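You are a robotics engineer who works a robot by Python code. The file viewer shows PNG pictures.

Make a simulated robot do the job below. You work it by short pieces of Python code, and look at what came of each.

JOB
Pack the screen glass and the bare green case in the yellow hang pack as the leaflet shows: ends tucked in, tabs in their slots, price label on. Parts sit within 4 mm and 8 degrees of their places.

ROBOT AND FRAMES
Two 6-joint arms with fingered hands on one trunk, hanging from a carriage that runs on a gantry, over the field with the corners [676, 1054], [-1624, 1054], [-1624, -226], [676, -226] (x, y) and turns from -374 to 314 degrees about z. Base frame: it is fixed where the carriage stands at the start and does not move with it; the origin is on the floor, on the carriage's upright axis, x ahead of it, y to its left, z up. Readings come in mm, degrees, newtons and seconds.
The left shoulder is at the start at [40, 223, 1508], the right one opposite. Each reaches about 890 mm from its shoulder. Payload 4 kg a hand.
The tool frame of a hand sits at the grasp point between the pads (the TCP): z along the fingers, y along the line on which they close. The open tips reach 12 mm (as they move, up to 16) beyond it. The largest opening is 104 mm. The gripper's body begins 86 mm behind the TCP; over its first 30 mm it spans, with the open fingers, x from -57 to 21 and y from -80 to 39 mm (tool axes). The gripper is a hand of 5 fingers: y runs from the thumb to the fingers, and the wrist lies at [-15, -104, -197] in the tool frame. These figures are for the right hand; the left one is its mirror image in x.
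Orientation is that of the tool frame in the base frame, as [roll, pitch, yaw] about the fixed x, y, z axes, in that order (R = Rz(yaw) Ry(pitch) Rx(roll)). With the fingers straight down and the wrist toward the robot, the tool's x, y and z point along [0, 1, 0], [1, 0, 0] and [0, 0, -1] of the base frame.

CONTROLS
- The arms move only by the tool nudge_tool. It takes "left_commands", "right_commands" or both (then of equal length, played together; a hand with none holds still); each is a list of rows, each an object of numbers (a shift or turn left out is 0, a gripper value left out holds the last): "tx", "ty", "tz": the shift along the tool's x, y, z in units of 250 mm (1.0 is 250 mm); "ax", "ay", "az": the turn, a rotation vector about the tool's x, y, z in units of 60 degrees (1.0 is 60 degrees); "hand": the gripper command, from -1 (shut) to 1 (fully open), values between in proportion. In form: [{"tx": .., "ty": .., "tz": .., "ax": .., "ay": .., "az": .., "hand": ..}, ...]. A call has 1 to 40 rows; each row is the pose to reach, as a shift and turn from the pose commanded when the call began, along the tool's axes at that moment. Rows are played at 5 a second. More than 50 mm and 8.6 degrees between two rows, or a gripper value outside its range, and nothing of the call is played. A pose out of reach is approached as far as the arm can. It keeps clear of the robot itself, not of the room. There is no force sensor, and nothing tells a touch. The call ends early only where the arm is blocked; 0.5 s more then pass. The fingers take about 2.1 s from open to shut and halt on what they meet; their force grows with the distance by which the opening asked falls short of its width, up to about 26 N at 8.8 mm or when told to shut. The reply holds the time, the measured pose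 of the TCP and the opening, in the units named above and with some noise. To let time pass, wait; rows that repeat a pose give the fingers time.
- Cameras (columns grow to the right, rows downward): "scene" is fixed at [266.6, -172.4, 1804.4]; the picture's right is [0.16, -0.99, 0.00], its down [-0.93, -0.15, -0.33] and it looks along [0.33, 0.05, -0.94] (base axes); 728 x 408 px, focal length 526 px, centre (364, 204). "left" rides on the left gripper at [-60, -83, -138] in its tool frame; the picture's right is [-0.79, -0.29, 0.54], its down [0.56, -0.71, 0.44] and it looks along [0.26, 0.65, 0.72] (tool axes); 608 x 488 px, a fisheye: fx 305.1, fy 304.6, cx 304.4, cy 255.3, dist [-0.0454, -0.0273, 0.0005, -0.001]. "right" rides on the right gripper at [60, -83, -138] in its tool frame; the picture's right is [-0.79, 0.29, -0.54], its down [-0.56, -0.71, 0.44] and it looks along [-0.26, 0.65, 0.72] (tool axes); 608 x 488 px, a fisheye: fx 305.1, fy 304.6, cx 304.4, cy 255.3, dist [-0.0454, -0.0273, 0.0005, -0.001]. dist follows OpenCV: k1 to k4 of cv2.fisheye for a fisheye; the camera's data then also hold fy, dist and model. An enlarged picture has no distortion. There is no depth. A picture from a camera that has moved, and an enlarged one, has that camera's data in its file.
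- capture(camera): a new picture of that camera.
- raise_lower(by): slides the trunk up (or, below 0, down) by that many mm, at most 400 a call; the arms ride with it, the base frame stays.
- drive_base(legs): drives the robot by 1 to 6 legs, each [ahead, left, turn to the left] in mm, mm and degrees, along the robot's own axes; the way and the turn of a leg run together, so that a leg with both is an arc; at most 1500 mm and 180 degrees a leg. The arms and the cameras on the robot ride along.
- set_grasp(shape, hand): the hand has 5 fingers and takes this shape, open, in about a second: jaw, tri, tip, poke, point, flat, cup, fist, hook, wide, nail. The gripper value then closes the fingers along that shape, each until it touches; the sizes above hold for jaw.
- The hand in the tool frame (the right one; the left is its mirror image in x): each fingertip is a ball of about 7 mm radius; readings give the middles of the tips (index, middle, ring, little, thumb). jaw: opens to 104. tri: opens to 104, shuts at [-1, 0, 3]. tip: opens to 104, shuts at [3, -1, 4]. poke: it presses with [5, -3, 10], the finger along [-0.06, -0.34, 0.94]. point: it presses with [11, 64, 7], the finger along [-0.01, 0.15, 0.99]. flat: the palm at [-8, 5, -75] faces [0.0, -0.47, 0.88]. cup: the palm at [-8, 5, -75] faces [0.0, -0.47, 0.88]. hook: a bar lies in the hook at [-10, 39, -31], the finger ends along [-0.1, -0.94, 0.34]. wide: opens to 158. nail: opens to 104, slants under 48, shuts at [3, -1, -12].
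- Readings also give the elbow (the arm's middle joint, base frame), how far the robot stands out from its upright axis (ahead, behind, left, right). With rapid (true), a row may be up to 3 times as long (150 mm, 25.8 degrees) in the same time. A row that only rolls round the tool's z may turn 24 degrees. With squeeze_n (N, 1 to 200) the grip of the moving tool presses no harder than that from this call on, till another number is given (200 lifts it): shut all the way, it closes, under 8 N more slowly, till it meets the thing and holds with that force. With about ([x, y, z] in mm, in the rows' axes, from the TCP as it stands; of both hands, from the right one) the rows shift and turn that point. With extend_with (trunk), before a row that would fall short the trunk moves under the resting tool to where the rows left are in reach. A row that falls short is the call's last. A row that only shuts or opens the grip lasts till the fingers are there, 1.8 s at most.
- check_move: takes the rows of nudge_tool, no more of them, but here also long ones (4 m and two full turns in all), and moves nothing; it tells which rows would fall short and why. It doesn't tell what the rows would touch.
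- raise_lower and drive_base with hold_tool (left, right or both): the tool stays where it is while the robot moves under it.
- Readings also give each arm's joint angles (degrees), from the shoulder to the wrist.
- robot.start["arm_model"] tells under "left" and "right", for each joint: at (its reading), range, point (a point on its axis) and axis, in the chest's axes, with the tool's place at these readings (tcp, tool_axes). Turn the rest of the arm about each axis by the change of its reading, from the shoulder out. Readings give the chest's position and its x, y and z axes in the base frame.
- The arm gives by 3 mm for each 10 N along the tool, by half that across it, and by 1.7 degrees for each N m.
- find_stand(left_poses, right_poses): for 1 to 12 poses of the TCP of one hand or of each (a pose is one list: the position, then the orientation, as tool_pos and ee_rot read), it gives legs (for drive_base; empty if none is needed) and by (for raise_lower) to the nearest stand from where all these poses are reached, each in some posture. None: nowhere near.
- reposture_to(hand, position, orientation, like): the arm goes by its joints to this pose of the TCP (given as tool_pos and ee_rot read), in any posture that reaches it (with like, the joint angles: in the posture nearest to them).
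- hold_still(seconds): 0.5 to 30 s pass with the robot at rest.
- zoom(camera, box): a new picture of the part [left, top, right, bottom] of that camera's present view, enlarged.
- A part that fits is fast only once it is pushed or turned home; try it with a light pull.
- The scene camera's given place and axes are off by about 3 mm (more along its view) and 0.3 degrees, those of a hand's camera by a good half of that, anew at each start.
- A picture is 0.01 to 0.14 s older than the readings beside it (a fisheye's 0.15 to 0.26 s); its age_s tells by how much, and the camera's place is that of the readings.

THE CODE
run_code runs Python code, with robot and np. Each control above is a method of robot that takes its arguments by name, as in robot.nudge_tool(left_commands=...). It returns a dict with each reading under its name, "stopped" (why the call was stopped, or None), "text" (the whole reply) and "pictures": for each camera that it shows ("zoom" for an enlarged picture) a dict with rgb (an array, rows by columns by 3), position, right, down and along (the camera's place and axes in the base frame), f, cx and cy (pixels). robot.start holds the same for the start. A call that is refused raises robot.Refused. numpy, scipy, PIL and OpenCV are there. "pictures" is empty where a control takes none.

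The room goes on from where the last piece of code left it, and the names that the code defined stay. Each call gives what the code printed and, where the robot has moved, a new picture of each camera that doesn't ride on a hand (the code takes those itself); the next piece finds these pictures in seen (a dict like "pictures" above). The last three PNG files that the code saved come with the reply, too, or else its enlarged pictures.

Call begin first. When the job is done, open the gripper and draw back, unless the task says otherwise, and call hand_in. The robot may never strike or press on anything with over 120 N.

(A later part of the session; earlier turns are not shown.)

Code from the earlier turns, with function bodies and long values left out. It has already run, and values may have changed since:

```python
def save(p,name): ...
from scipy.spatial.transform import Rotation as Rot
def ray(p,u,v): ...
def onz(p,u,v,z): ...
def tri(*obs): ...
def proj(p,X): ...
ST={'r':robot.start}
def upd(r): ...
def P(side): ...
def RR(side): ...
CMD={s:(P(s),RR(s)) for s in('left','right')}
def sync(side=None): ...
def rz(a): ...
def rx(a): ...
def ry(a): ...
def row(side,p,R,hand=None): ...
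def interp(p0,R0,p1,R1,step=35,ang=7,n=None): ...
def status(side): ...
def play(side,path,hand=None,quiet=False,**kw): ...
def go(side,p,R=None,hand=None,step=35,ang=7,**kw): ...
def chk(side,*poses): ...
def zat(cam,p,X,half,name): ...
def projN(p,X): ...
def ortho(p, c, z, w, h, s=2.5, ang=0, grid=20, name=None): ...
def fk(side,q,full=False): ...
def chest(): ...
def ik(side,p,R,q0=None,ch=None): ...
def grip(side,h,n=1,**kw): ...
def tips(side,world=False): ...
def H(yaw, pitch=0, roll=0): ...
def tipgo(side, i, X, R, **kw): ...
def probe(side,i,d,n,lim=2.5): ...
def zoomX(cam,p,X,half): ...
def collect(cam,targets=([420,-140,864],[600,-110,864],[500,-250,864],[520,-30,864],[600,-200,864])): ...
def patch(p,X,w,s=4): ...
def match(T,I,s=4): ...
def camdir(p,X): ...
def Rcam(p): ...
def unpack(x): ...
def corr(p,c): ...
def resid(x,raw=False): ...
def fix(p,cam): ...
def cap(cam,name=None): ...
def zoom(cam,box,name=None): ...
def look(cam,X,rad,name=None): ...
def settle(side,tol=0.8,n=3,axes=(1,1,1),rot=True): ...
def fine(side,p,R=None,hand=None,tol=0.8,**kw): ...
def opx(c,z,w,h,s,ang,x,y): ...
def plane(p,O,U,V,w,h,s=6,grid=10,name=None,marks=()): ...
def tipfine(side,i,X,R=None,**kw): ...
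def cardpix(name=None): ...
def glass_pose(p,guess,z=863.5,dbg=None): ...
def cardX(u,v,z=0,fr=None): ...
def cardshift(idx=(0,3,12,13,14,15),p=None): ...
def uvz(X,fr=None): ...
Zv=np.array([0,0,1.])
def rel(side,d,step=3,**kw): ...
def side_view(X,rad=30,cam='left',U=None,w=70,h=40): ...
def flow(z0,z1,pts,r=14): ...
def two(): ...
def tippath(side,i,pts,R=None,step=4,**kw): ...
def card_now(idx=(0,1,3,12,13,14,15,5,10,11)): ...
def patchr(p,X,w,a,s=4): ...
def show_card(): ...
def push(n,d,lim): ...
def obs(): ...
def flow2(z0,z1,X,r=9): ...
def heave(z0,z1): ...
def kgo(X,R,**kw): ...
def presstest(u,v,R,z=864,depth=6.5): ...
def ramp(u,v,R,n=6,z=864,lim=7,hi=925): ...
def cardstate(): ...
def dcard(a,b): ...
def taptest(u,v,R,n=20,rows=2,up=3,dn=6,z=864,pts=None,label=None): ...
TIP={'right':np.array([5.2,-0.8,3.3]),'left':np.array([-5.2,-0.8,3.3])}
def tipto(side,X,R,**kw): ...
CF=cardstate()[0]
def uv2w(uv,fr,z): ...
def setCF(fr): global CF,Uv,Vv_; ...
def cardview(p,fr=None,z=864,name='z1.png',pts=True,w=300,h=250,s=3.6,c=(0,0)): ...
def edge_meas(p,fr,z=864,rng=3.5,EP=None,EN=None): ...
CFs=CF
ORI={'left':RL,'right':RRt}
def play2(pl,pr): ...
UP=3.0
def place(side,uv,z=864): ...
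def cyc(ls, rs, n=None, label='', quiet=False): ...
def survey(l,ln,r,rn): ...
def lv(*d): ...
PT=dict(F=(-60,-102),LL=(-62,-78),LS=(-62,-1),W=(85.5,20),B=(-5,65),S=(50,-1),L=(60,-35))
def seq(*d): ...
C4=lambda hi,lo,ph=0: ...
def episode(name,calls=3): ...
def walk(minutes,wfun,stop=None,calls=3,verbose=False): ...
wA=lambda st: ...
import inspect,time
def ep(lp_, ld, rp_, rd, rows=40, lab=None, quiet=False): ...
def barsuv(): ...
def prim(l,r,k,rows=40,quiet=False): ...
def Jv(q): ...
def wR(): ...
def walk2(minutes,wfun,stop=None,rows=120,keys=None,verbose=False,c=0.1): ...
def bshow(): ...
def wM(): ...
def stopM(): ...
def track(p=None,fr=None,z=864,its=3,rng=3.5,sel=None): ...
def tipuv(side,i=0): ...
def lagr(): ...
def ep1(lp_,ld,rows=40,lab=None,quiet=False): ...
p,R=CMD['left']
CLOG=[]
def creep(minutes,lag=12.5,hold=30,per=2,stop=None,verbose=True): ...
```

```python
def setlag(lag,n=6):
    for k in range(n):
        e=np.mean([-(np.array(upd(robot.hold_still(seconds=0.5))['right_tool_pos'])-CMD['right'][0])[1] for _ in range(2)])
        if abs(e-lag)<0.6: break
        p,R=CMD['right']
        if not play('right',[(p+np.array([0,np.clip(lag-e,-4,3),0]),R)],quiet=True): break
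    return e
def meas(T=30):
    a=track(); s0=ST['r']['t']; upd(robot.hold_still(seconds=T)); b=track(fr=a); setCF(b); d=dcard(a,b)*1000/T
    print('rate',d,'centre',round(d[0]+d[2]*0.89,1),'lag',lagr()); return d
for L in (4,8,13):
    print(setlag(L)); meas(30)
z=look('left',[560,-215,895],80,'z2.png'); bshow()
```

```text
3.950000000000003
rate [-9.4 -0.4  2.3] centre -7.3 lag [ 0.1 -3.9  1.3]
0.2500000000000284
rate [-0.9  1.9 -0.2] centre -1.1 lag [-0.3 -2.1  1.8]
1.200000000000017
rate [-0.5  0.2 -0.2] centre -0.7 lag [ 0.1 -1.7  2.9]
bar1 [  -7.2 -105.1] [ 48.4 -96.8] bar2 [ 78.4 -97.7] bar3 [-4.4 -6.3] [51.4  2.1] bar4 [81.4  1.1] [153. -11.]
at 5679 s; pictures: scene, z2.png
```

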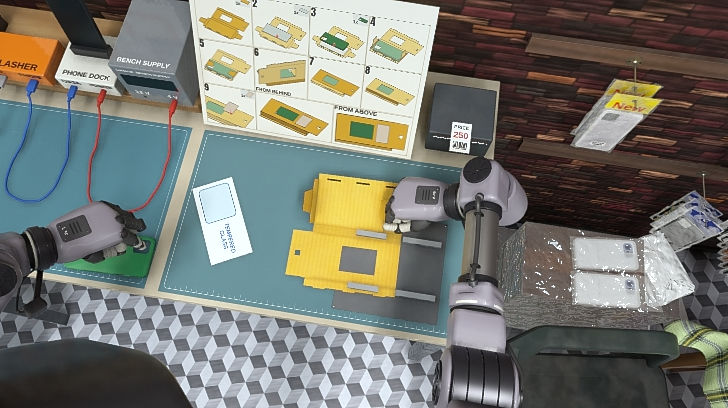

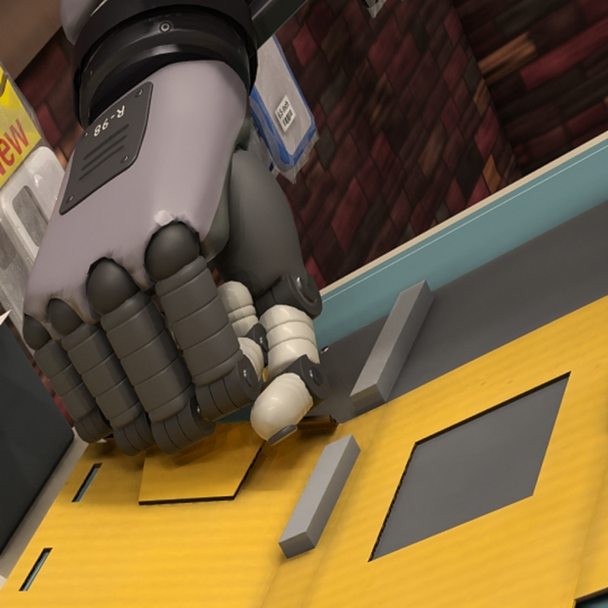

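```python
p,R=CMD['right']; go('right',p+np.array([-10,0,45]),R,quiet=True,step=10); go('right',[545,-310,930],H(80,18),quiet=True); upd(robot.hold_still(seconds=1))
setCF(track()); cardview(track.p,pts=False,name='z0.png'); bshow()
z=look('right',cardX(20,30,880),100,'z1.png'); z=look('left',cardX(10,30,880),110,'z2.png')
```

```text
bar1 [  -7.2 -105.1] [ 48.4 -96.8] bar2 [ 78.4 -97.7] bar3 [-4.4 -6.3] [51.4  2. ] bar4 [81.4  1.1] [153. -11.]
at 5683 s; pictures: scene, z0.png, z1.png, z2.png
```

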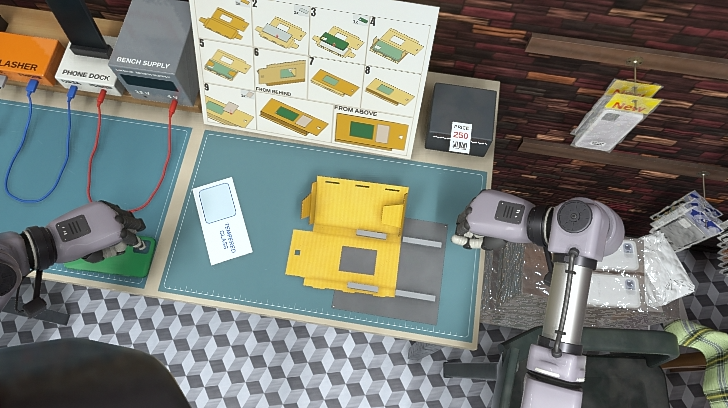

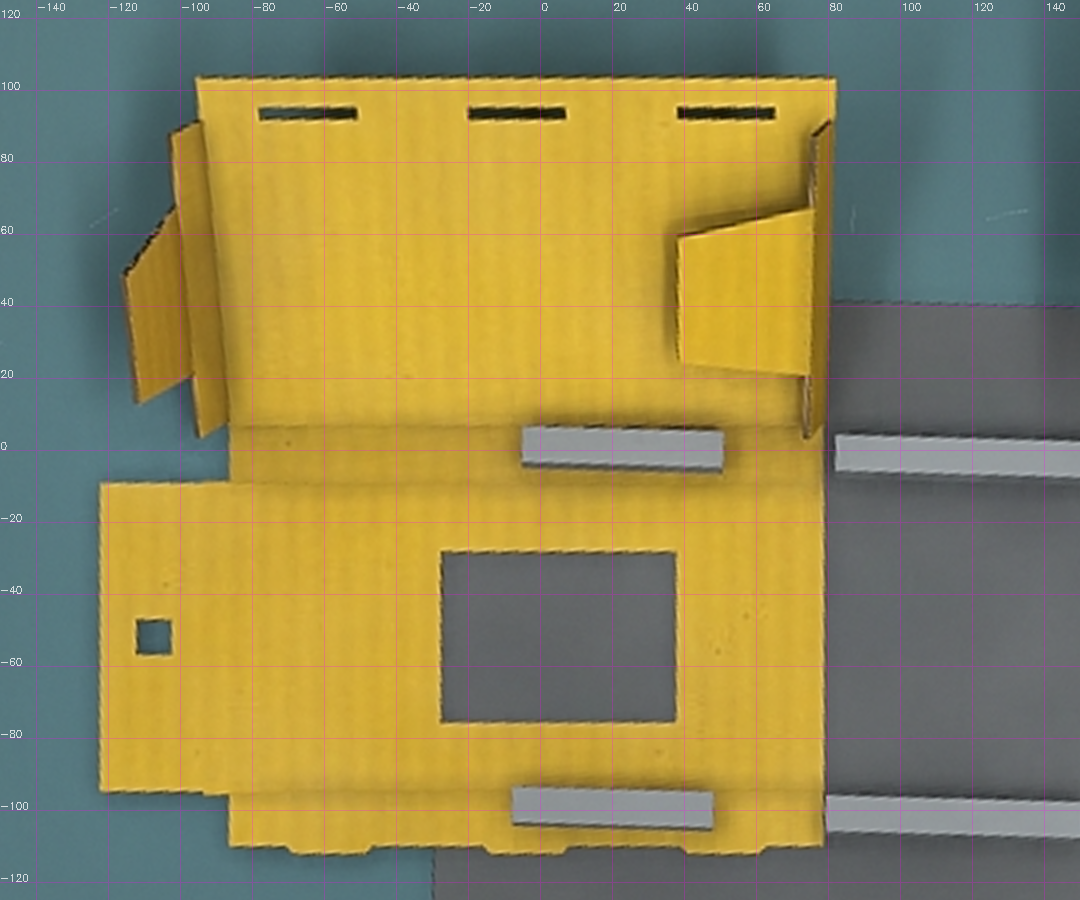

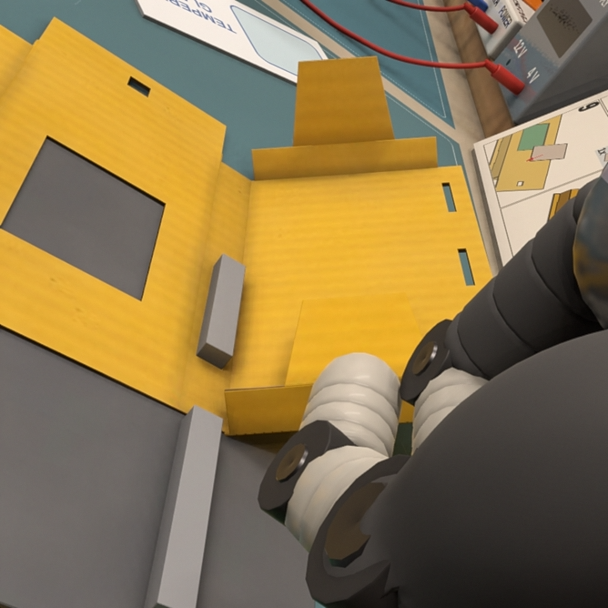

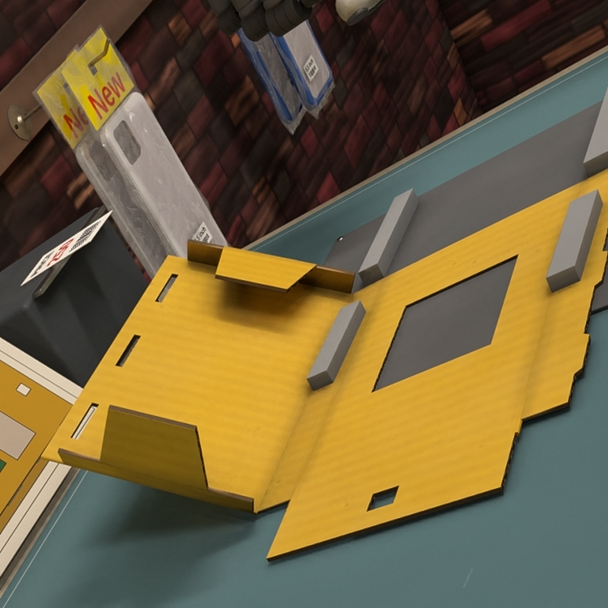

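```python
def base_angle(p=None):
    # angle of the base from its far edge and left corner in the scene picture
    p=track.p if p is None else p
    im=ortho(p,cardX(-30,85,0),864,150,90,4,ang=CF[1],grid=0).astype(int)
    m=(im[...,0]>im[...,2]+45)
    col=m[:,int((75-15)*4):int((75-5)*4)].mean(1)>0.5   # u -45..-35
    vtop=85+45-np.argmax(col)/4
    best=[]
    for ph in np.arange(28,100,0.5):
        X=cardX(-40,7+94.5*np.cos(np.radians(ph)),864+94.5*np.sin(np.radians(ph))); C=p['position']
        Y=C+(X-C)*(C[2]-864)/(C[2]-X[2]); best.append((abs(uvz(Y)[1]-vtop),ph))
    return min(best)[1],round(vtop,1)
print(base_angle())
R=H(90,18)
go('right',[586,-262,900],R,quiet=True); go('right',[586,-262,852],R,quiet=True,step=12); settle('right'); print(tips('right',True))
go('right',[586,-238,852],R,quiet=True,step=8)
probe('right',1,[0,3,0],9,lim=3.0)
z=look('left',[580,-210,895],80,'z2.png'); setCF(track()); print(base_angle())
```

```text
(np.float64(39.5), np.float64(103.8))
t: 5684.8
left_tool_pos: [435.7, 231.2, 951.8]
left_ee_rot: [161.9, -0.2, 40.0]
left_grip_width: 0.1
left_shape: poke
left_fingertips: [[-5.4, -0.4, 2.8], [9.8, -4.0, -47.1], [26.5, -6.5, -54.6], [42.1, -8.7, -62.0], [-6.1, -3.7, -40.9]]
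left_joint angles: [-14.6, 47.3, 0.0, 114.1, 81.6, -48.0, -46.3]
left_elbow: [26.6, 388.1, 1151.8]
right_tool_pos: [584.6, -261.1, 866.4]
right_ee_rot: [161.8, -0.2, 179.7]
right_grip_width: 96.0
right_shape: fist
right_fingertips: [[7.1, -4.4, -58.0], [-10.4, -6.9, -57.9], [-25.7, -10.4, -63.2], [-42.3, -11.0, -66.6], [19.8, 16.8, -19.0]]
right_joint angles: [51.0, 6.9, 0.0, 20.6, 59.6, -85.1, -108.6]
right_elbow: [339.6, -352.3, 1194.1]
right hand out of reach, approached as far as the arm can: row 4 (row 4: the arm is stretched; short by 12.0 mm and 0.0 degrees)
right joints allow a turn about the tool's z of: [0.0, 0.0]
trunk travel left (down, up): [-560.0, 240.0]
robot x, y, heading: [13.3, -90.7, -0.0]
stands out: [645.0, 94.0, 554.0, 388.0]
chest position: [14.7, -87.3, 1386.2]
chest axes: [[1.0, -0.001, -0.0002], [0.001, 1.0, 0.0], [0.0002, 0.0, 1.0]]
[[ 577.6 -283.4  920.1]
 [ 595.1 -285.8  919.2]
 [ 610.3 -290.9  923.1]
 [ 626.9 -292.6  926.1]
 [ 564.9 -251.   889.8]]
t: 5685.7
left_tool_pos: [435.9, 231.4, 951.8]
left_ee_rot: [161.9, -0.2, 40.0]
left_grip_width: 0.1
left_shape: poke
left_fingertips: [[-5.4, -0.4, 2.8], [9.8, -4.0, -47.1], [26.5, -6.5, -54.6], [42.1, -8.7, -62.0], [-6.1, -3.7, -40.9]]
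left_joint angles: [-14.5, 47.0, 0.0, 113.8, 81.5, -48.1, -46.6]
left_elbow: [24.0, 385.5, 1151.6]
right_tool_pos: [583.0, -254.6, 863.1]
right_ee_rot: [161.8, -0.2, 180.0]
right_grip_width: 96.0
right_shape: fist
right_fingertips: [[7.1, -4.4, -58.0], [-10.4, -6.9, -57.9], [-25.7, -10.4, -63.2], [-42.3, -11.0, -66.6], [19.8, 16.8, -19.0]]
right_joint angles: [50.8, 6.2, 0.0, 20.2, 59.1, -84.3, -108.9]
right_elbow: [339.0, -347.4, 1196.1]
right hand out of reach, approached as far as the arm can: row 2 (row 2: the arm is stretched; short by 8.0 mm and 0.0 degrees)
right joints allow a turn about the tool's z of: [0.0, 0.0]
trunk travel left (down, up): [-560.0, 240.0]
robot x, y, heading: [13.3, -90.7, -0.0]
stands out: [645.0, 94.0, 552.0, 380.0]
chest position: [15.4, -87.2, 1387.8]
chest axes: [[1.0, -0.001, -0.0001], [0.001, 1.0, 0.0], [0.0001, 0.0, 1.0]]
start [ 594.  -278.7  916.1] e0 0.3
0 tip [ 594.  -275.6  917.6] lag 0.2 finger [0. 0. 0.]
1 tip [ 594.  -272.   915.2] lag 0.8 finger [0. 0. 0.]
2 tip [ 594.6 -270.7  915.6] lag -0.9 finger [0. 0. 0.]
3 tip [ 593.5 -266.6  916.6] lag 0.2 finger [0. 0. 0.]
4 tip [ 594.  -264.6  917.6] lag -0.8 finger [0. 0. 0.]
5 tip [ 593.2 -260.8  917. ] lag 0.0 finger [0. 0. 0.]
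6 tip [ 595.1 -259.2  918.1] lag -1.4 finger [0. 0. 0.]
7 tip [ 594.  -254.8  917.2] lag 0.0 finger [0. 0. 0.]
8 tip [ 593.2 -252.6  916.2] lag -0.8 finger [0. 0. 0.]
(np.float64(39.5), np.float64(103.8))
at 5691 s; pictures: scene, z2.png
```

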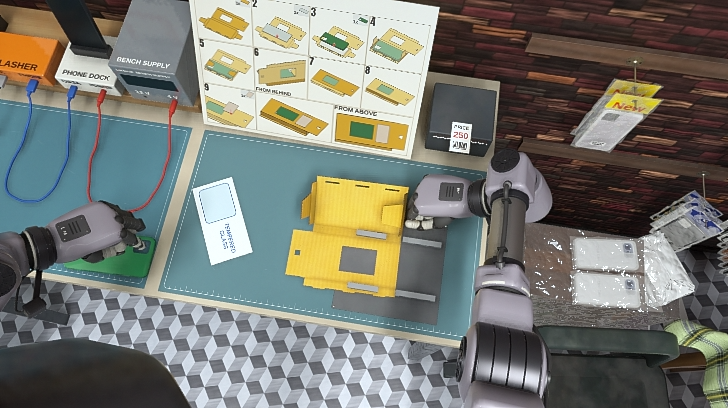

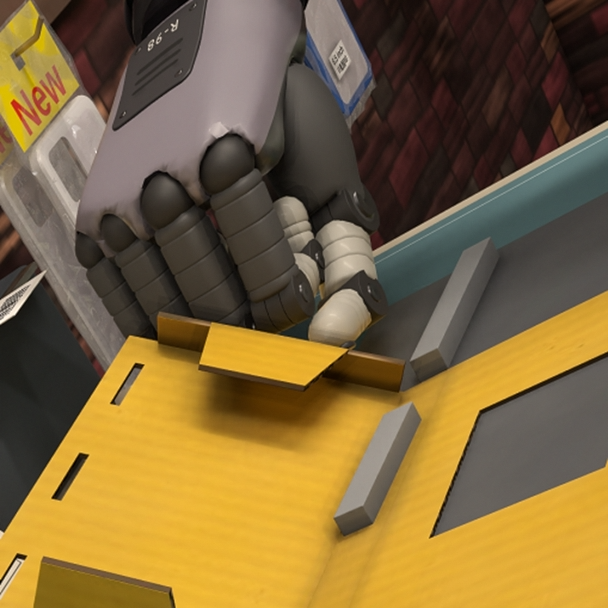

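```python
rel('right',[0,-10,0],8)
upd(robot.raise_lower(by=-60,hold_tool='both')); sync()
R=H(90,18); print(ik('right',np.array([587,-225,851.]),R)[0])
go('right',[587,-238,851],R,quiet=True,step=6); settle('right'); print(tips('right',True))
probe('right',1,[0,3,0],9,lim=3.0)
z=look('left',[580,-210,895],80,'z2.png'); setCF(track()); print(base_angle())
```

```text
[ 38.6   4.    0.   53.   58.2 -93.  -90.1]
[[ 581.2 -261.2  904.4]
 [ 598.7 -263.5  903.5]
 [ 614.1 -268.5  907.4]
 [ 630.7 -270.1  910.5]
 [ 568.5 -226.8  875.3]]
start [ 598.7 -263.3  903.4] e0 -0.9
0 tip [ 597.2 -260.1  903.4] lag 0.3 finger [0. 0. 0.]
1 tip [ 598.1 -258.   902.7] lag -0.6 finger [0. 0. 0.]
2 tip [ 599.3 -253.8  903.4] lag 0.6 finger [0. 0. 0.]
3 tip [ 598.4 -251.   903.5] lag 0.4 finger [0. 0. 0.]
4 tip [ 598.2 -248.5  903.2] lag -0.2 finger [0. 0. 0.]
5 tip [ 599.1 -247.3  903.3] lag -2.0 finger [0. 0. 0.]
6 tip [ 598.1 -247.8  903.9] lag -5.2 finger [0. 0. 0.]
(np.float64(47.5), np.float64(98.0))
at 5702 s; pictures: scene, z2.png
```

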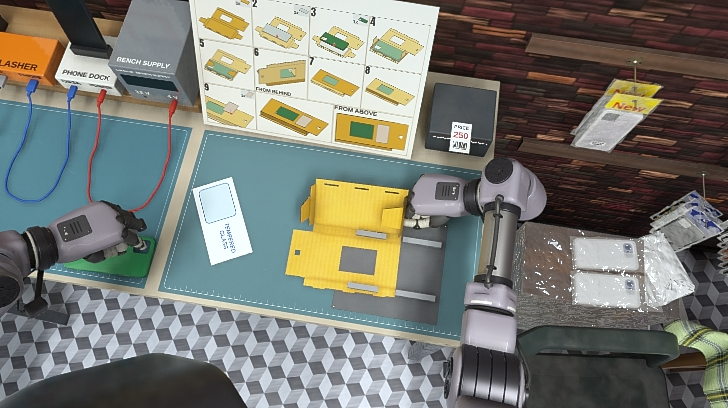

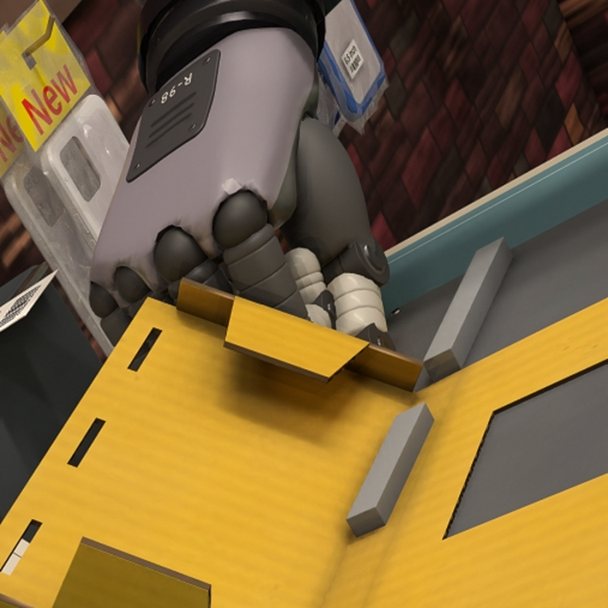

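```python
def gap(): return uvz(P('right'))[0]
G0=gap(); print('G0',G0)
def setlag(lag,n=6):
    for k in range(n):
        e=np.mean([-(np.array(upd(robot.hold_still(seconds=0.5))['right_tool_pos'])-CMD['right'][0])[1] for _ in range(2)])
        if gap()<G0-4.5: print('slipped',gap()); return None
        if abs(e-lag)<0.6: break
        p,R=CMD['right']
        if not play('right',[(p+np.array([0,np.clip(lag-e,-4,3),0]),R)],quiet=True): return None
    return e
for L in (5,2.5,9,13):
    e=setlag(L)
    if e is None: break
    meas(25); print(e,gap(),base_angle())
z=look('left',[580,-210,895],80,'z2.png'); bshow()
```

```text
G0 97.91848392271416
rate [-3.3 -1.7  0.6] centre -2.7 lag [ 1.2 -1.4 -0.6]
5.099999999999994 94.26221027504174 (np.float64(62.5), np.float64(82.0))
slipped 92.24481187664239
bar1 [  -7.1 -105.1] [ 48.5 -96.8] bar2 [ 78.5 -97.7] bar3 [-4.3 -6.2] [51.5  2.1] bar4 [81.5  1.2] [153.1 -11. ]
at 5732 s; pictures: scene, z2.png
```

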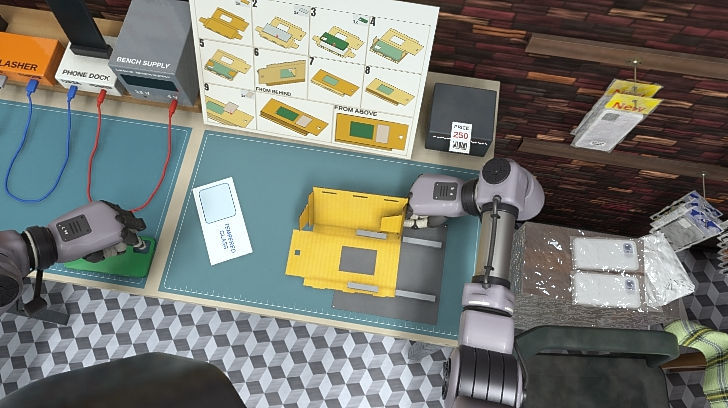

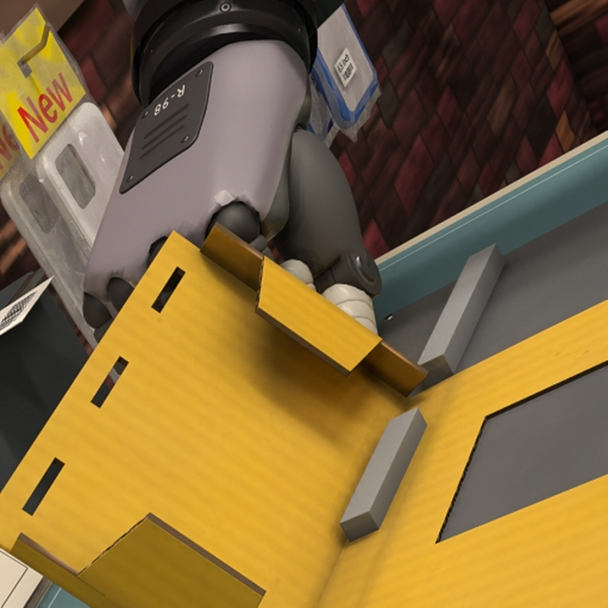

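```python
rel('right',[0,-22,0],8)
def BX(u,s,n,ph):
    c,si=np.cos(np.radians(ph)),np.sin(np.radians(ph))
    return cardX(u,7+s*c-n*si,863.7+s*si+n*c)
upd(robot.hold_still(seconds=0.5)); setCF(track()); ph=base_angle()[0]; print(ph)
RL=H(-70,18)
for q in (BX(-45,72,12,ph),BX(-45,72,7,35)): print(q,ik('left',q-RL.apply(TIP['left']),RL))
RR_=H(90,22); print(ik('right',np.array([592,-225,849.]),RR_)[0], RR_.apply(tips('right',False)[4]))
```

```text
57.0
[570.5 -80.5 930.6] (array([ 24.6, -14.8,   0. ,  88.7,  35.5, -88. , -59.4]), 9.535413555377549e-13)
[596.4 -79.7 910.7] (array([ 28.6, -12.9,   0. ,  79.1,  37.8, -82.9, -62.2]), 5.206513481363411e-13)
[ 42.1   5.1   0.   44.5  62.6 -91.5 -94.7] [-19.9   9.1  23.9]
at 5736 s; pictures: scene, 4731_zoom.png
```

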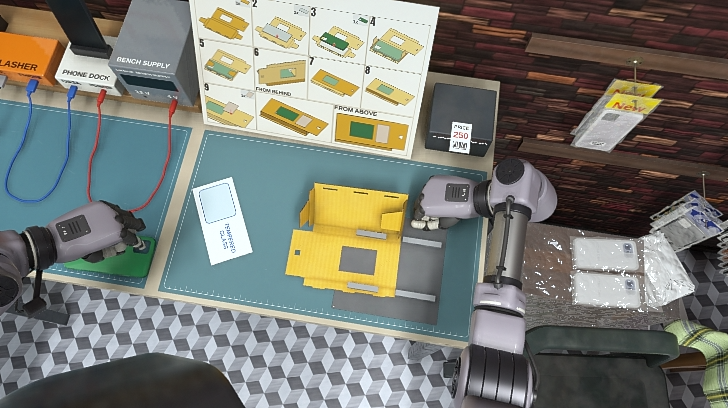

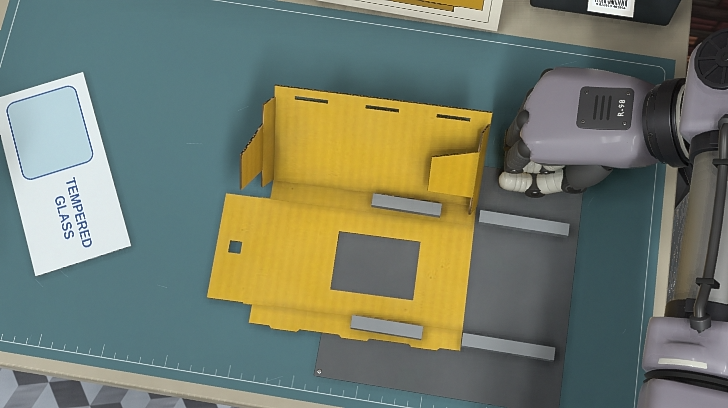

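```python
upd(robot.drive_base(legs=[[0,-25,0]],hold_tool='right')); sync()
RL=H(-72,27)
for q in (BX(-55,72,14,ph),BX(-55,72,7,35)): print(q,ik('left',q-RL.apply(TIP['left']),RL)[0])
tipto('left',[500,60,990],RL,quiet=True)
q=BX(-55,72,16,ph); tipto('left',q+np.array([-12,0,55]),RL,quiet=True); tipto('left',q,RL,quiet=True,step=12)
play('left',[(BX(-55,72,7,t)-RL.apply(TIP['left']),RL) for t in np.linspace(ph+4,35,9)],quiet=True); settle('left'); print(tips('left',True)[0])
go('right',[592,-242,849.5],RR_,quiet=True,step=6); settle('right'); print(tips('right',True))
upd(robot.hold_still(seconds=0.5)); setCF(track()); print(track.info)
z=look('left',[580,-210,895],70,'z2.png'); z=look('scene',[580,-150,895],130,'z1.png')
```

```text
[568.6 -70.6 931.7] [ 22.5  -4.8   0.   90.   54.3 -84.8 -61.9]
[596.  -69.7 910.7] [ 27.2  -3.9   0.   79.1  55.8 -81.1 -66.9]
[594.3 -70.1 909.3]
[[ 586.  -269.3  901.2]
 [ 602.7 -271.   900.5]
 [ 618.1 -276.5  904. ]
 [ 634.8 -278.3  906.9]
 [ 572.1 -232.8  875. ]]
(479, 0.03)
at 5749 s; pictures: scene, z2.png, z1.png
```

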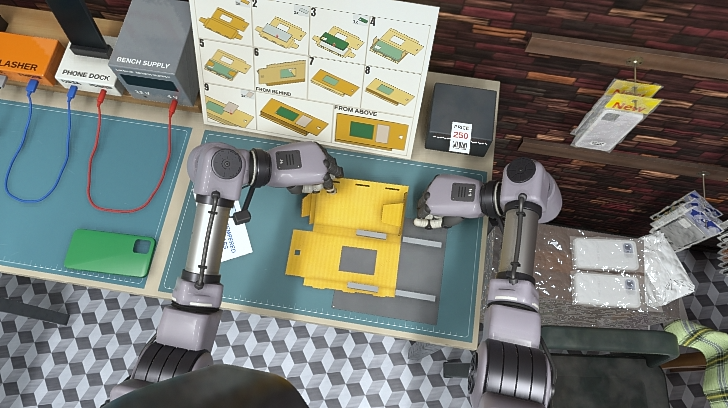

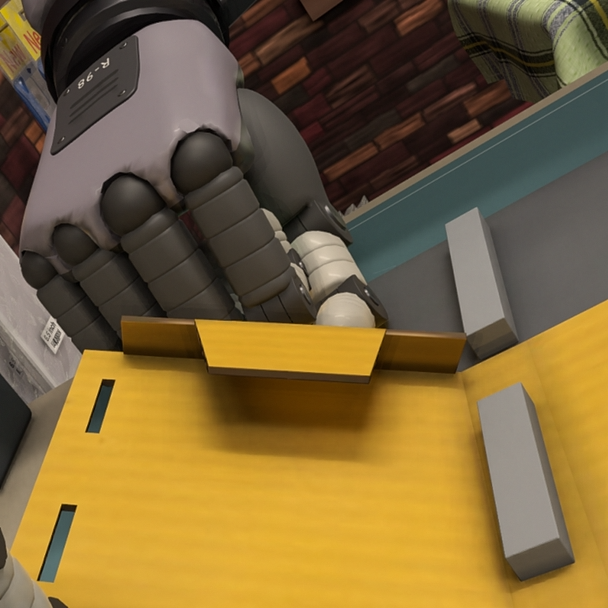

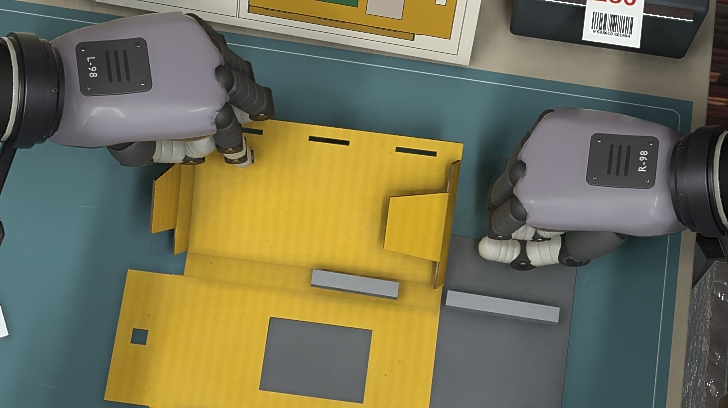

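```python
rel('right',[0,12,0],6)
probe('right',1,[0,2.5,0],9,lim=2.6)
G0=gap(); print('G0',G0,'chest',ST['r']['chest_position'] if 'chest_position' in ST['r'] else list(ST['r'].keys()))
for L in (4,8,13):
    e=setlag(L)
    if e is None: break
    meas(25); print(e,gap(),base_angle(),'left',tips('left',True)[0])
z=look('left',[580,-210,895],70,'z2.png'); bshow()
```

```text
start [ 604.3 -261.1  902.7] e0 -3.6
0 tip [ 605.6 -258.4  902.1] lag 0.1 finger [0. 0. 0.]
1 tip [ 604.1 -255.3  902.7] lag 0.9 finger [0. 0. 0.]
2 tip [ 604.3 -252.8  902.7] lag 0.9 finger [0. 0. 0.]
3 tip [ 604.1 -251.2  903.1] lag 0.0 finger [0. 0. 0.]
4 tip [ 604.2 -248.6  902.1] lag 0.0 finger [0. 0. 0.]
5 tip [ 604.6 -248.1  902.1] lag -2.0 finger [0. 0. 0.]
6 tip [ 603.4 -247.4  903. ] lag -3.8 finger [0. 0. 0.]
G0 95.01576602073598 chest ['stopped', 'text', 't', 'left_tool_pos', 'left_ee_rot', 'left_grip_width', 'left_shape', 'left_fingertips', 'left_joint angles', 'left_elbow', 'right_tool_pos', 'right_ee_rot', 'right_grip_width', 'right_shape', 'right_fingertips', 'right_joint angles', 'right_elbow', "right joints allow a turn about the tool's z of", 'trunk travel left (down, up)', 'robot x, y, heading', 'stands out', 'chest position', 'chest axes', 'pictures']
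rate [-0.5  0.2 -0.1] centre -0.5 lag [ 0.5 -4.5  2. ]
4.5 95.4211610724902 (np.float64(37.0), np.float64(105.2)) left [594.3 -74.  912.2]
rate [-0.4  0.1  0.1] centre -0.3 lag [ 0.5 -8.   2.1]
8.049999999999983 95.23280179588454 (np.float64(37.0), np.float64(105.2)) left [595.3 -75.5 911.2]
rate [-0.6  0.   0.4] centre -0.3 lag [  0.4 -13.    2.3]
12.75 95.06898940256946 (np.float64(37.0), np.float64(105.2)) left [596.1 -75.6 911.8]
bar1 [  -7.1 -105.2] [ 48.5 -96.9] bar2 [ 78.5 -97.9] bar3 [-4.2 -6.4] [51.6  1.9] bar4 [81.5  1. ] [153.2 -11.2]
at 5840 s; pictures: scene, z2.png
```

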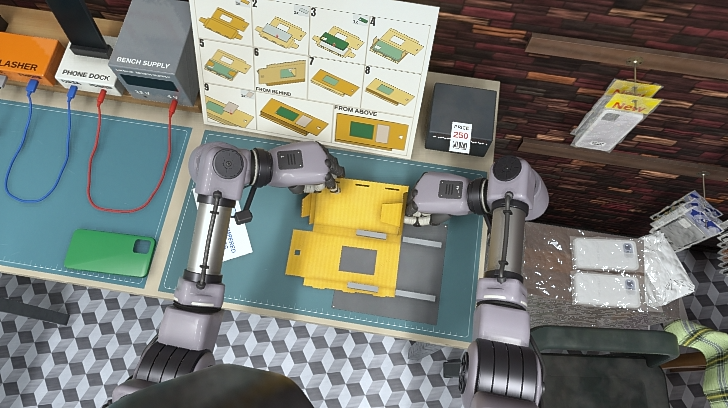

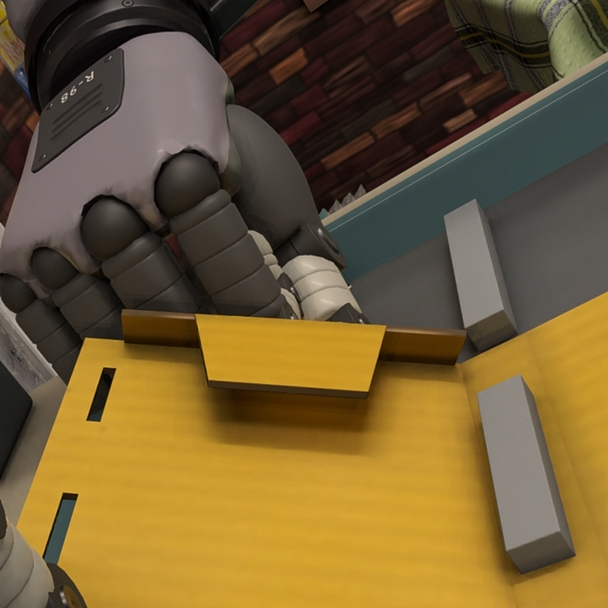

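```python
p,R=CMD['left']; nrm=BX(0,0,1,37)-BX(0,0,0,37)
go('left',p+7*nrm,R,quiet=True)
for k in range(3):
    meas(12); print(gap(),base_angle(),'left',tips('left',True)[0])
    if gap()<G0-4: break
z=look('left',[580,-210,895],70,'z2.png'); bshow()
```

```text
rate [-0.9 -1.1  1.3] centre 0.3 lag [ -0.2 -13.4   1.2]
95.48194331569348 (np.float64(38.5), np.float64(104.5)) left [591.2 -70.  918.2]
rate [ 0.2  0.  -0.1] centre 0.1 lag [ -0.2 -13.4   1.2]
95.47944592649569 (np.float64(38.5), np.float64(104.5)) left [591.2 -70.  918.2]
rate [-0.   0.2  0.1] centre 0.1 lag [ -0.2 -13.4   1.2]
95.48704158932311 (np.float64(38.5), np.float64(104.5)) left [591.2 -70.  918.2]
bar1 [  -7.1 -105.2] [ 48.5 -96.9] bar2 [ 78.5 -97.9] bar3 [-4.2 -6.3] [51.6  1.9] bar4 [81.6  1. ] [153.2 -11.2]
at 5877 s; pictures: scene, z2.png
```

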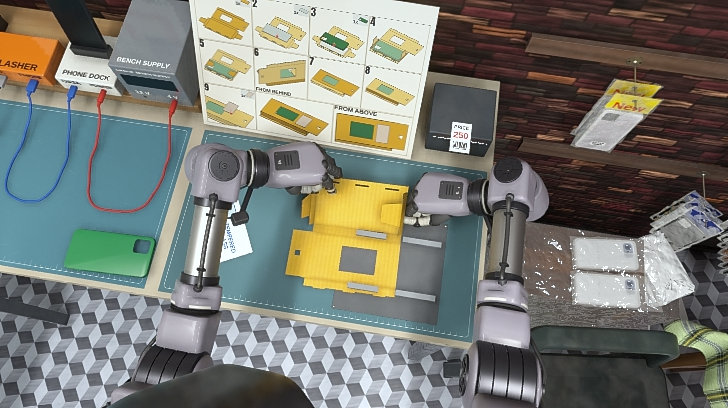

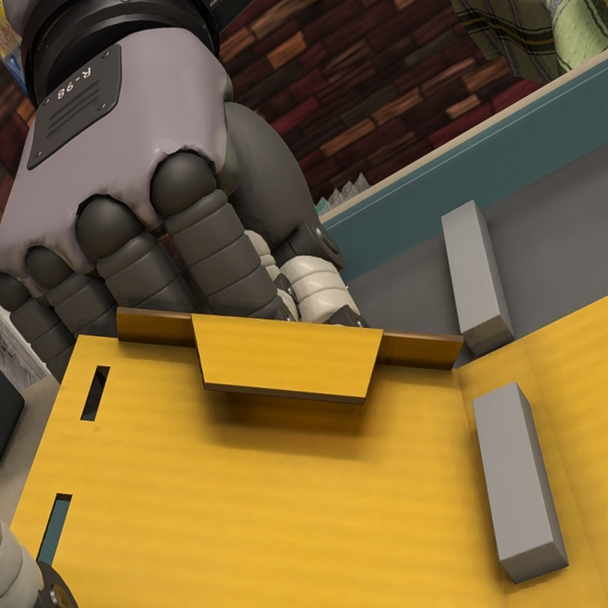

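```python
p,R=CMD['left']; go('left',p+np.array([-45,0,60]),R,quiet=True); go('left',[470,90,975],H(-65,18),quiet=True)
def swing(deg):
    p,R=CMD['right']; c=cardX(0,7,863.7); ax=cardX(1,0,0)-cardX(0,0,0)
    sg=np.sign(np.cross(ax,cardX(0,1,0)-cardX(0,0,0))[2])
    path=[]
    for t in np.linspace(0,deg,max(2,int(abs(deg)/2.5)+1))[1:]:
        Q=Rot.from_rotvec(ax*sg*np.radians(t)); path.append((c+Q.apply(p-c),Q*R))
    return play('right',path,quiet=True)
setlag(8)
for k in range(3):
    if not swing(12): break
    e=setlag(8)
    if e is None: break
    meas(12); print(e,gap(),base_angle())
z=look('left',[570,-210,905],80,'z2.png'); bshow()
```

```text
slipped 89.00886800714711
slipped 88.49354644921657
bar1 [  -7.1 -105.2] [ 48.5 -96.9] bar2 [ 78.5 -97.9] bar3 [-4.2 -6.3] [51.6  1.9] bar4 [81.6  1. ] [153.2 -11.2]
at 5885 s; pictures: scene, z2.png
```

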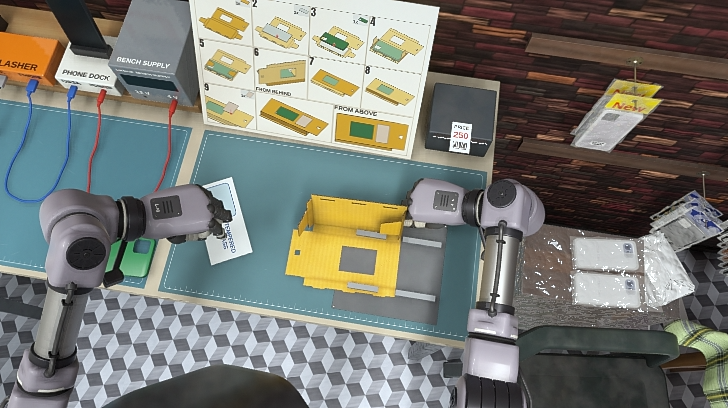

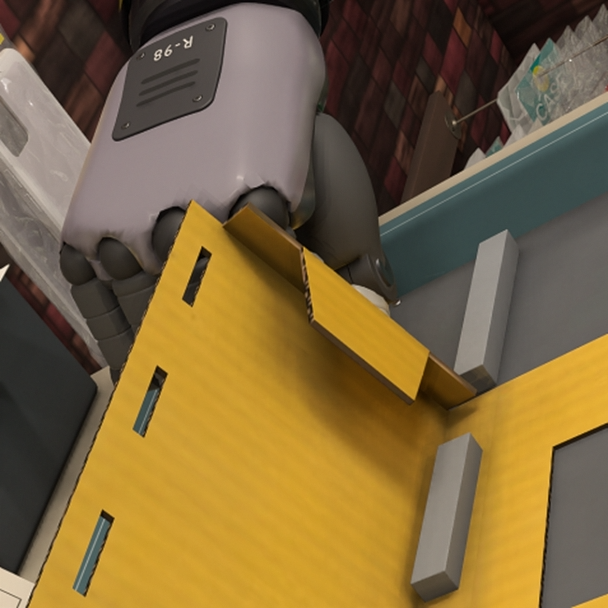

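```python
rel('right',[0,-28,0],8); upd(robot.hold_still(seconds=0.5)); setCF(track()); ph=base_angle()[0]; print('B',ph)
PH=68
swing(PH-36-12); print(CMD['right'][0],ST['r']['right_joint angles'])
RL=H(-72,27); q=BX(-55,78,18,ph); print(ik('left',q-RL.apply(TIP['left']),RL)[0])
tipto('left',q+np.array([-8,0,55]),RL,quiet=True); tipto('left',q,RL,quiet=True,step=12)
play('left',[(BX(-55,78,7,t)-RL.apply(TIP['left']),RL) for t in np.linspace(max(ph,PH)+6,PH,5)],quiet=True); settle('left'); print(tips('left',True)[0],base_angle(look('scene',cardX(-10,-5,864),165)))
p,R=CMD['right']; go('right',[p[0],-234,p[2]],R,quiet=True,step=6); settle('right')
probe('right',1,[0,2.5,0],9,lim=2.6); G0=gap(); print(G0)
z=look('left',[560,-210,915],70,'z2.png')
```

```text
B 60.5
[ 592.5 -238.9  875.9] [21.8, 6.2, 0.0, 79.8, 67.9, -80.6, -108.1]
[ 22.   -5.1   0.   92.4  53.9 -86.  -60.3]
[563.2 -70.4 940.1] (np.float64(60.5), np.float64(84.5))
start [ 574.9 -263.5  924.9] e0 -0.6
0 tip [ 575.4 -260.7  925.1] lag 0.2 finger [0. 0. 0.]
1 tip [ 575.6 -257.9  924.7] lag 0.6 finger [0. 0. 0.]
2 tip [ 574.7 -255.9  923.9] lag 0.1 finger [0. 0. 0.]
3 tip [ 574.2 -252.8  923.6] lag 0.7 finger [0. 0. 0.]
4 tip [ 574.  -249.7  923.6] lag 1.3 finger [0. 0. 0.]
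5 tip [ 573.7 -249.   925.5] lag -0.5 finger [0. 0. 0.]
6 tip [ 574.  -249.   925.4] lag -3.0 finger [0. 0. 0.]
95.32816835555782
at 5901 s; pictures: scene, z2.png
```

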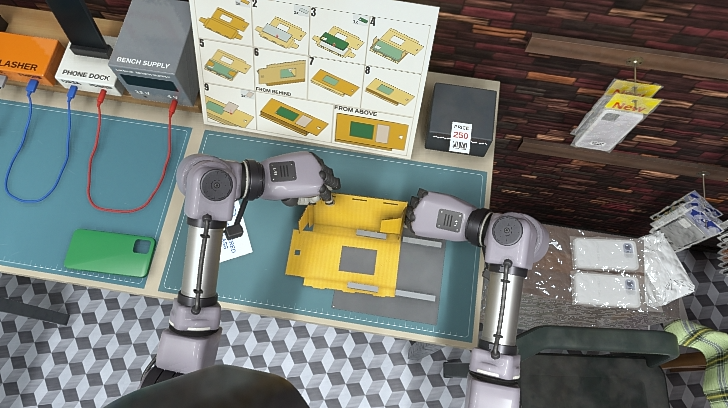

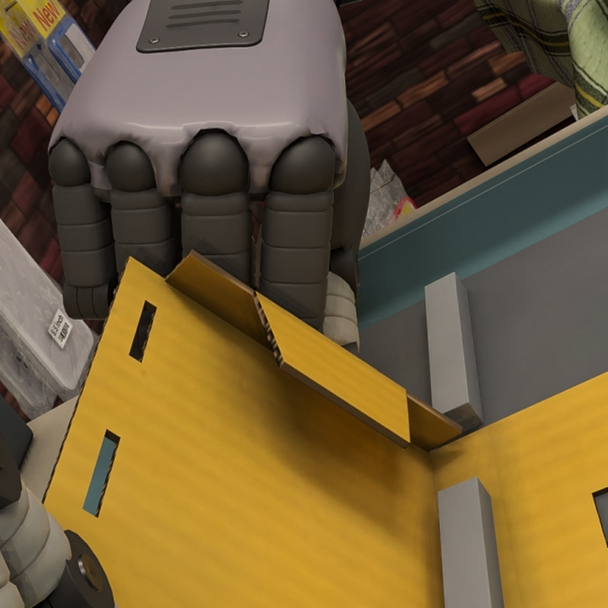

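```python
for L in (4,8,13):
    e=setlag(L)
    if e is None: break
    meas(15); print(e,gap(),base_angle(),'left',tips('left',True)[0])
z=look('left',[560,-210,915],70,'z2.png'); bshow()
```

```text
rate [-6.  -4.4  3.7] centre -2.7 lag [-0.7 -4.4 -0.1]
3.450000000000003 96.27075923471837 (np.float64(69.0), np.float64(73.0)) left [563.4 -72.5 940.8]
rate [-13.2  -1.9   7.5] centre -6.6 lag [-0.3 -7.9  0.8]
7.949999999999989 94.96169553526988 (np.float64(70.0), np.float64(72.0)) left [563.1 -77.7 940. ]
rate [-20.8  -2.8  10.8] centre -11.2 lag [ -0.9 -12.5   1.1]
12.549999999999983 94.50682511223637 (np.float64(70.0), np.float64(71.8)) left [562.6 -75.6 938.2]
bar1 [  -7.2 -105.1] [ 48.5 -97.2] bar2 [ 78.4 -98.4] bar3 [-3.5 -6.2] [52.3  1.6] bar4 [82.3  0.4] [153.8 -12.4]
at 5957 s; pictures: scene, z2.png
```

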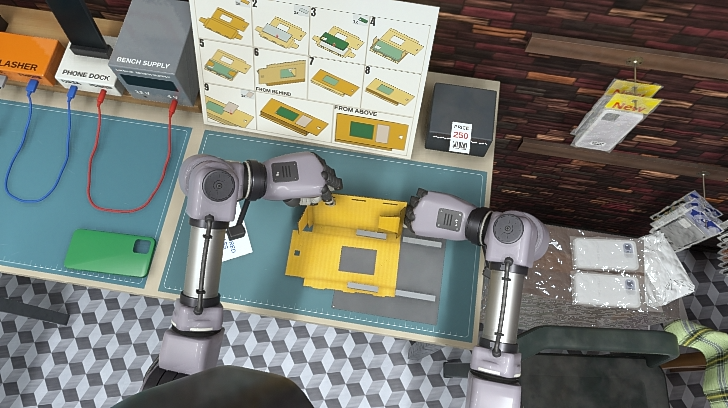

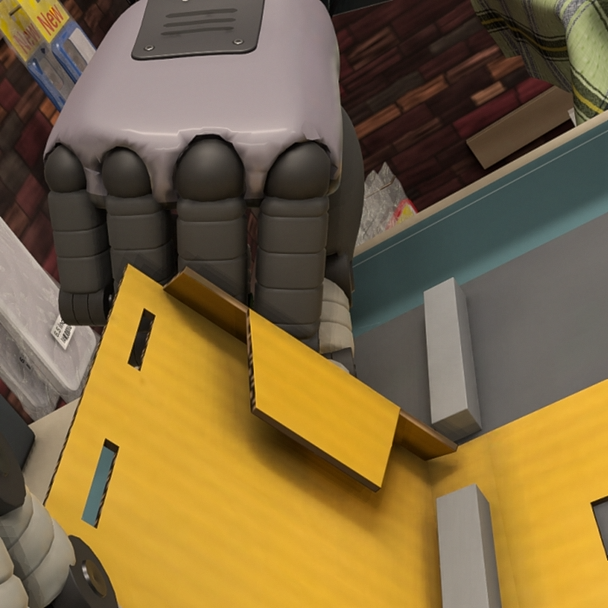

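```python
def creep(minutes,lag=13.3,hold=30,per=1,stop=None,every=2):
    t0=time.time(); k=0; acc=[]
    while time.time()-t0<minutes*60:
        e=-lagr()[1]
        if e<lag-0.6:
            p,R=CMD['right']
            if not play('right',[(p+np.array([0,np.clip(lag-e+0.2,0,2.0),0]),R)],quiet=True): break
        a=CF; T0=creep.T
        for j in range(per): upd(robot.hold_still(seconds=hold))
        b=track()
        if b is None or track.info[1]>0.2: print('track trouble',track.info); break
        setCF(b); creep.T=ST['r']['t']; d=dcard(a,b)*1000/(creep.T-T0); q=barsuv(); CLOG.append((creep.T,dcard(CFs,CF),d,lagr())); acc.append(d); k+=1
        if k%every==0:
            d=np.mean(acc,0); acc=[]
            print('rate',d,'centre',round(d[0]+d[2]*0.89,1),'lag',lagr(),'gap',round(gap(),1),'B',base_angle()[0],'bar1',q[1][1],'bar3',q[3][3])
        if abs(lagr()[1])<lag-5 or gap()<G0-4.5: print('load dropped',lagr(),gap()); break
        if stop and stop(): print('goal'); break
    bshow(); print(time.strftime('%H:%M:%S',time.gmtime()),'sim',ST['r']['t'])
creep.T=ST['r']['t']; creep(8)
```

```text
rate [-15.3  -0.9   5.2] centre -10.6 lag [  0.4 -12.7   0.7] gap 95.0 B 69.5 bar1 [ -6.4 -95. ] bar3 [52.8 -8.6]
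rate [-2.6  0.1  0.2] centre -2.3 lag [  0.5 -13.1   0.6] gap 94.7 B 69.5 bar1 [ -6.3 -95. ] bar3 [53.  -8.7]
rate [-1.4  0.3  0.8] centre -0.7 lag [  0.6 -13.    0.6] gap 94.7 B 69.5 bar1 [ -6.3 -95. ] bar3 [53.  -8.7]
rate [-1.3  0.3  0.8] centre -0.6 lag [  0.6 -12.9   0.6] gap 94.7 B 69.5 bar1 [ -6.3 -95. ] bar3 [53.1 -8.8]
rate [-2.3  0.3  1.3] centre -1.2 lag [  0.9 -12.8   0.6] gap 94.8 B 69.5 bar1 [ -6.3 -95. ] bar3 [53.2 -8.9]
rate [-4.5  0.4  2. ] centre -2.7 lag [ -1.2 -13.5   0.6] gap 95.8 B 69.5 bar1 [ -6.2 -95. ] bar3 [53.5 -9. ]
rate [-4.3  0.3  1.8] centre -2.7 lag [ -1.1 -13.2   0.6] gap 95.9 B 69.5 bar1 [ -6.1 -95. ] bar3 [53.7 -9.1]
rate [-2.2  0.4  0.8] centre -1.6 lag [ -1.  -13.1   0.6] gap 95.9 B 69.5 bar1 [ -6.  -95.1] bar3 [53.8 -9.2]
bar1 [  -6.6 -105. ] [ 49.2 -98. ] bar2 [ 79.1 -99.5] bar3 [-1.6 -6.3] [54.4  0.8] bar4 [84.3 -0.8] [155.7 -14.5]
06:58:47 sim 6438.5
at 6438 s; pictures: scene, 4941_zoom.png, 4944_zoom.png, 4947_zoom.png
```

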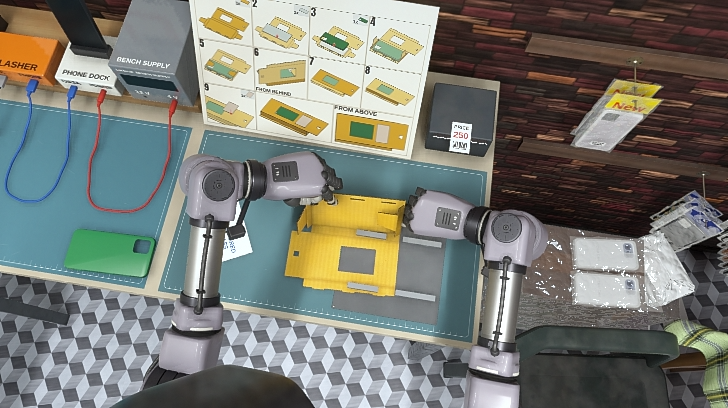

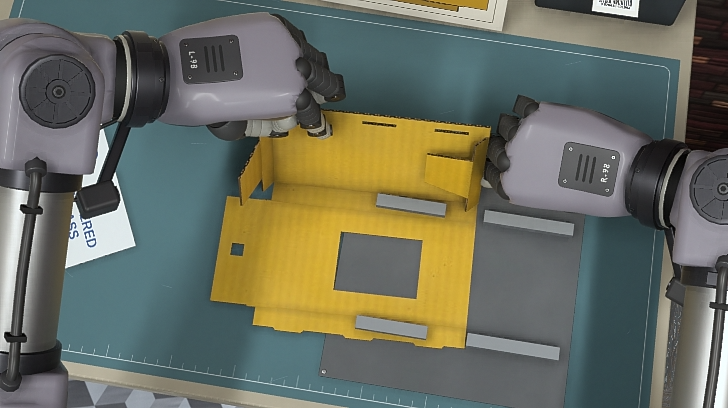

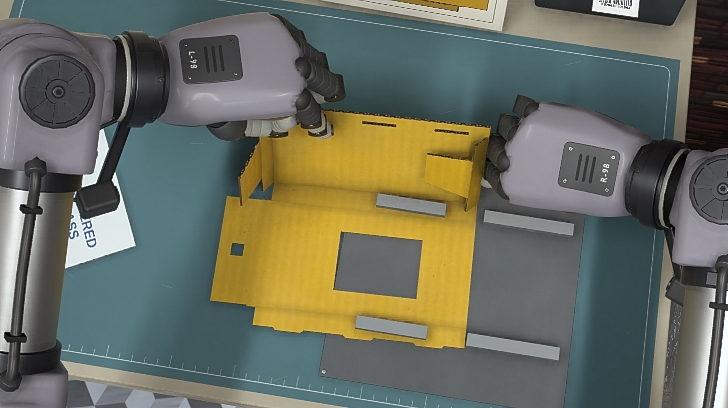

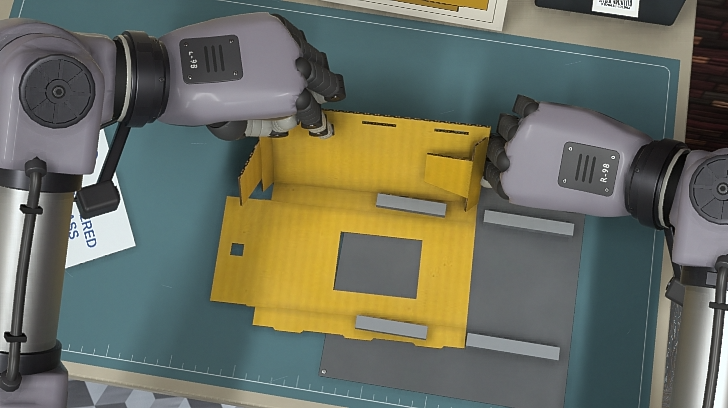

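```python
setlag(3)
PH=69.5
def beta(deg):
    p,R=CMD['right']; c=BX(80,60,0,PH); ax=BX(0,1,0,PH)-BX(0,0,0,PH); nrm=BX(0,0,1,PH)-BX(0,0,0,PH)
    sg=np.sign(np.cross(ax,nrm)@(cardX(1,0,0)-cardX(0,0,0)))   # +n side goes to +u
    off=CMD['right'][0]-P('right'); path=[]
    for t in np.linspace(0,deg,max(2,int(abs(deg)/2.5)+1))[1:]:
        Q=Rot.from_rotvec(ax*sg*np.radians(t)); path.append((c+Q.apply(p-off-c)+off,Q*R))
    beta.v+=deg
    return path
beta.v=0
pth=beta(24); print(pth[-1][0],pth[-1][1].as_euler('xyz',degrees=True),ik('right',*pth[-1])[0], 'cam',pth[-1][0]+pth[-1][1].apply([60,-83,-138]),'wrist',pth[-1][0]+pth[-1][1].apply([-15,-104,-197]))
RL2=Rot.from_rotvec([0,-np.radians(25),0])*H(-72,27); q=BX(-70,72,7,PH); print(q,ik('left',q-RL2.apply(TIP['left']),RL2)[0],RL2.apply([0,-0.34,0.94]),'cam',q+RL2.apply([-60,-83,-138]))
```

```text
[ 594.4 -196.3  874.9] [ 147.    32.8 -163.1] [  43.1    3.8    0.    40.5   75.1  -96.4 -133. ] cam [ 551.7 -360.6  901.8] wrist [ 606.8 -395.8  974.4]
[557.7 -52.5 933.6] [ 11.   -1.4   0.  102.1  61.9 -73.2 -83.8] [ 0.5 -0.1 -0.9] cam [431.7  58.9 968.9]
at 6445 s; pictures: scene
```

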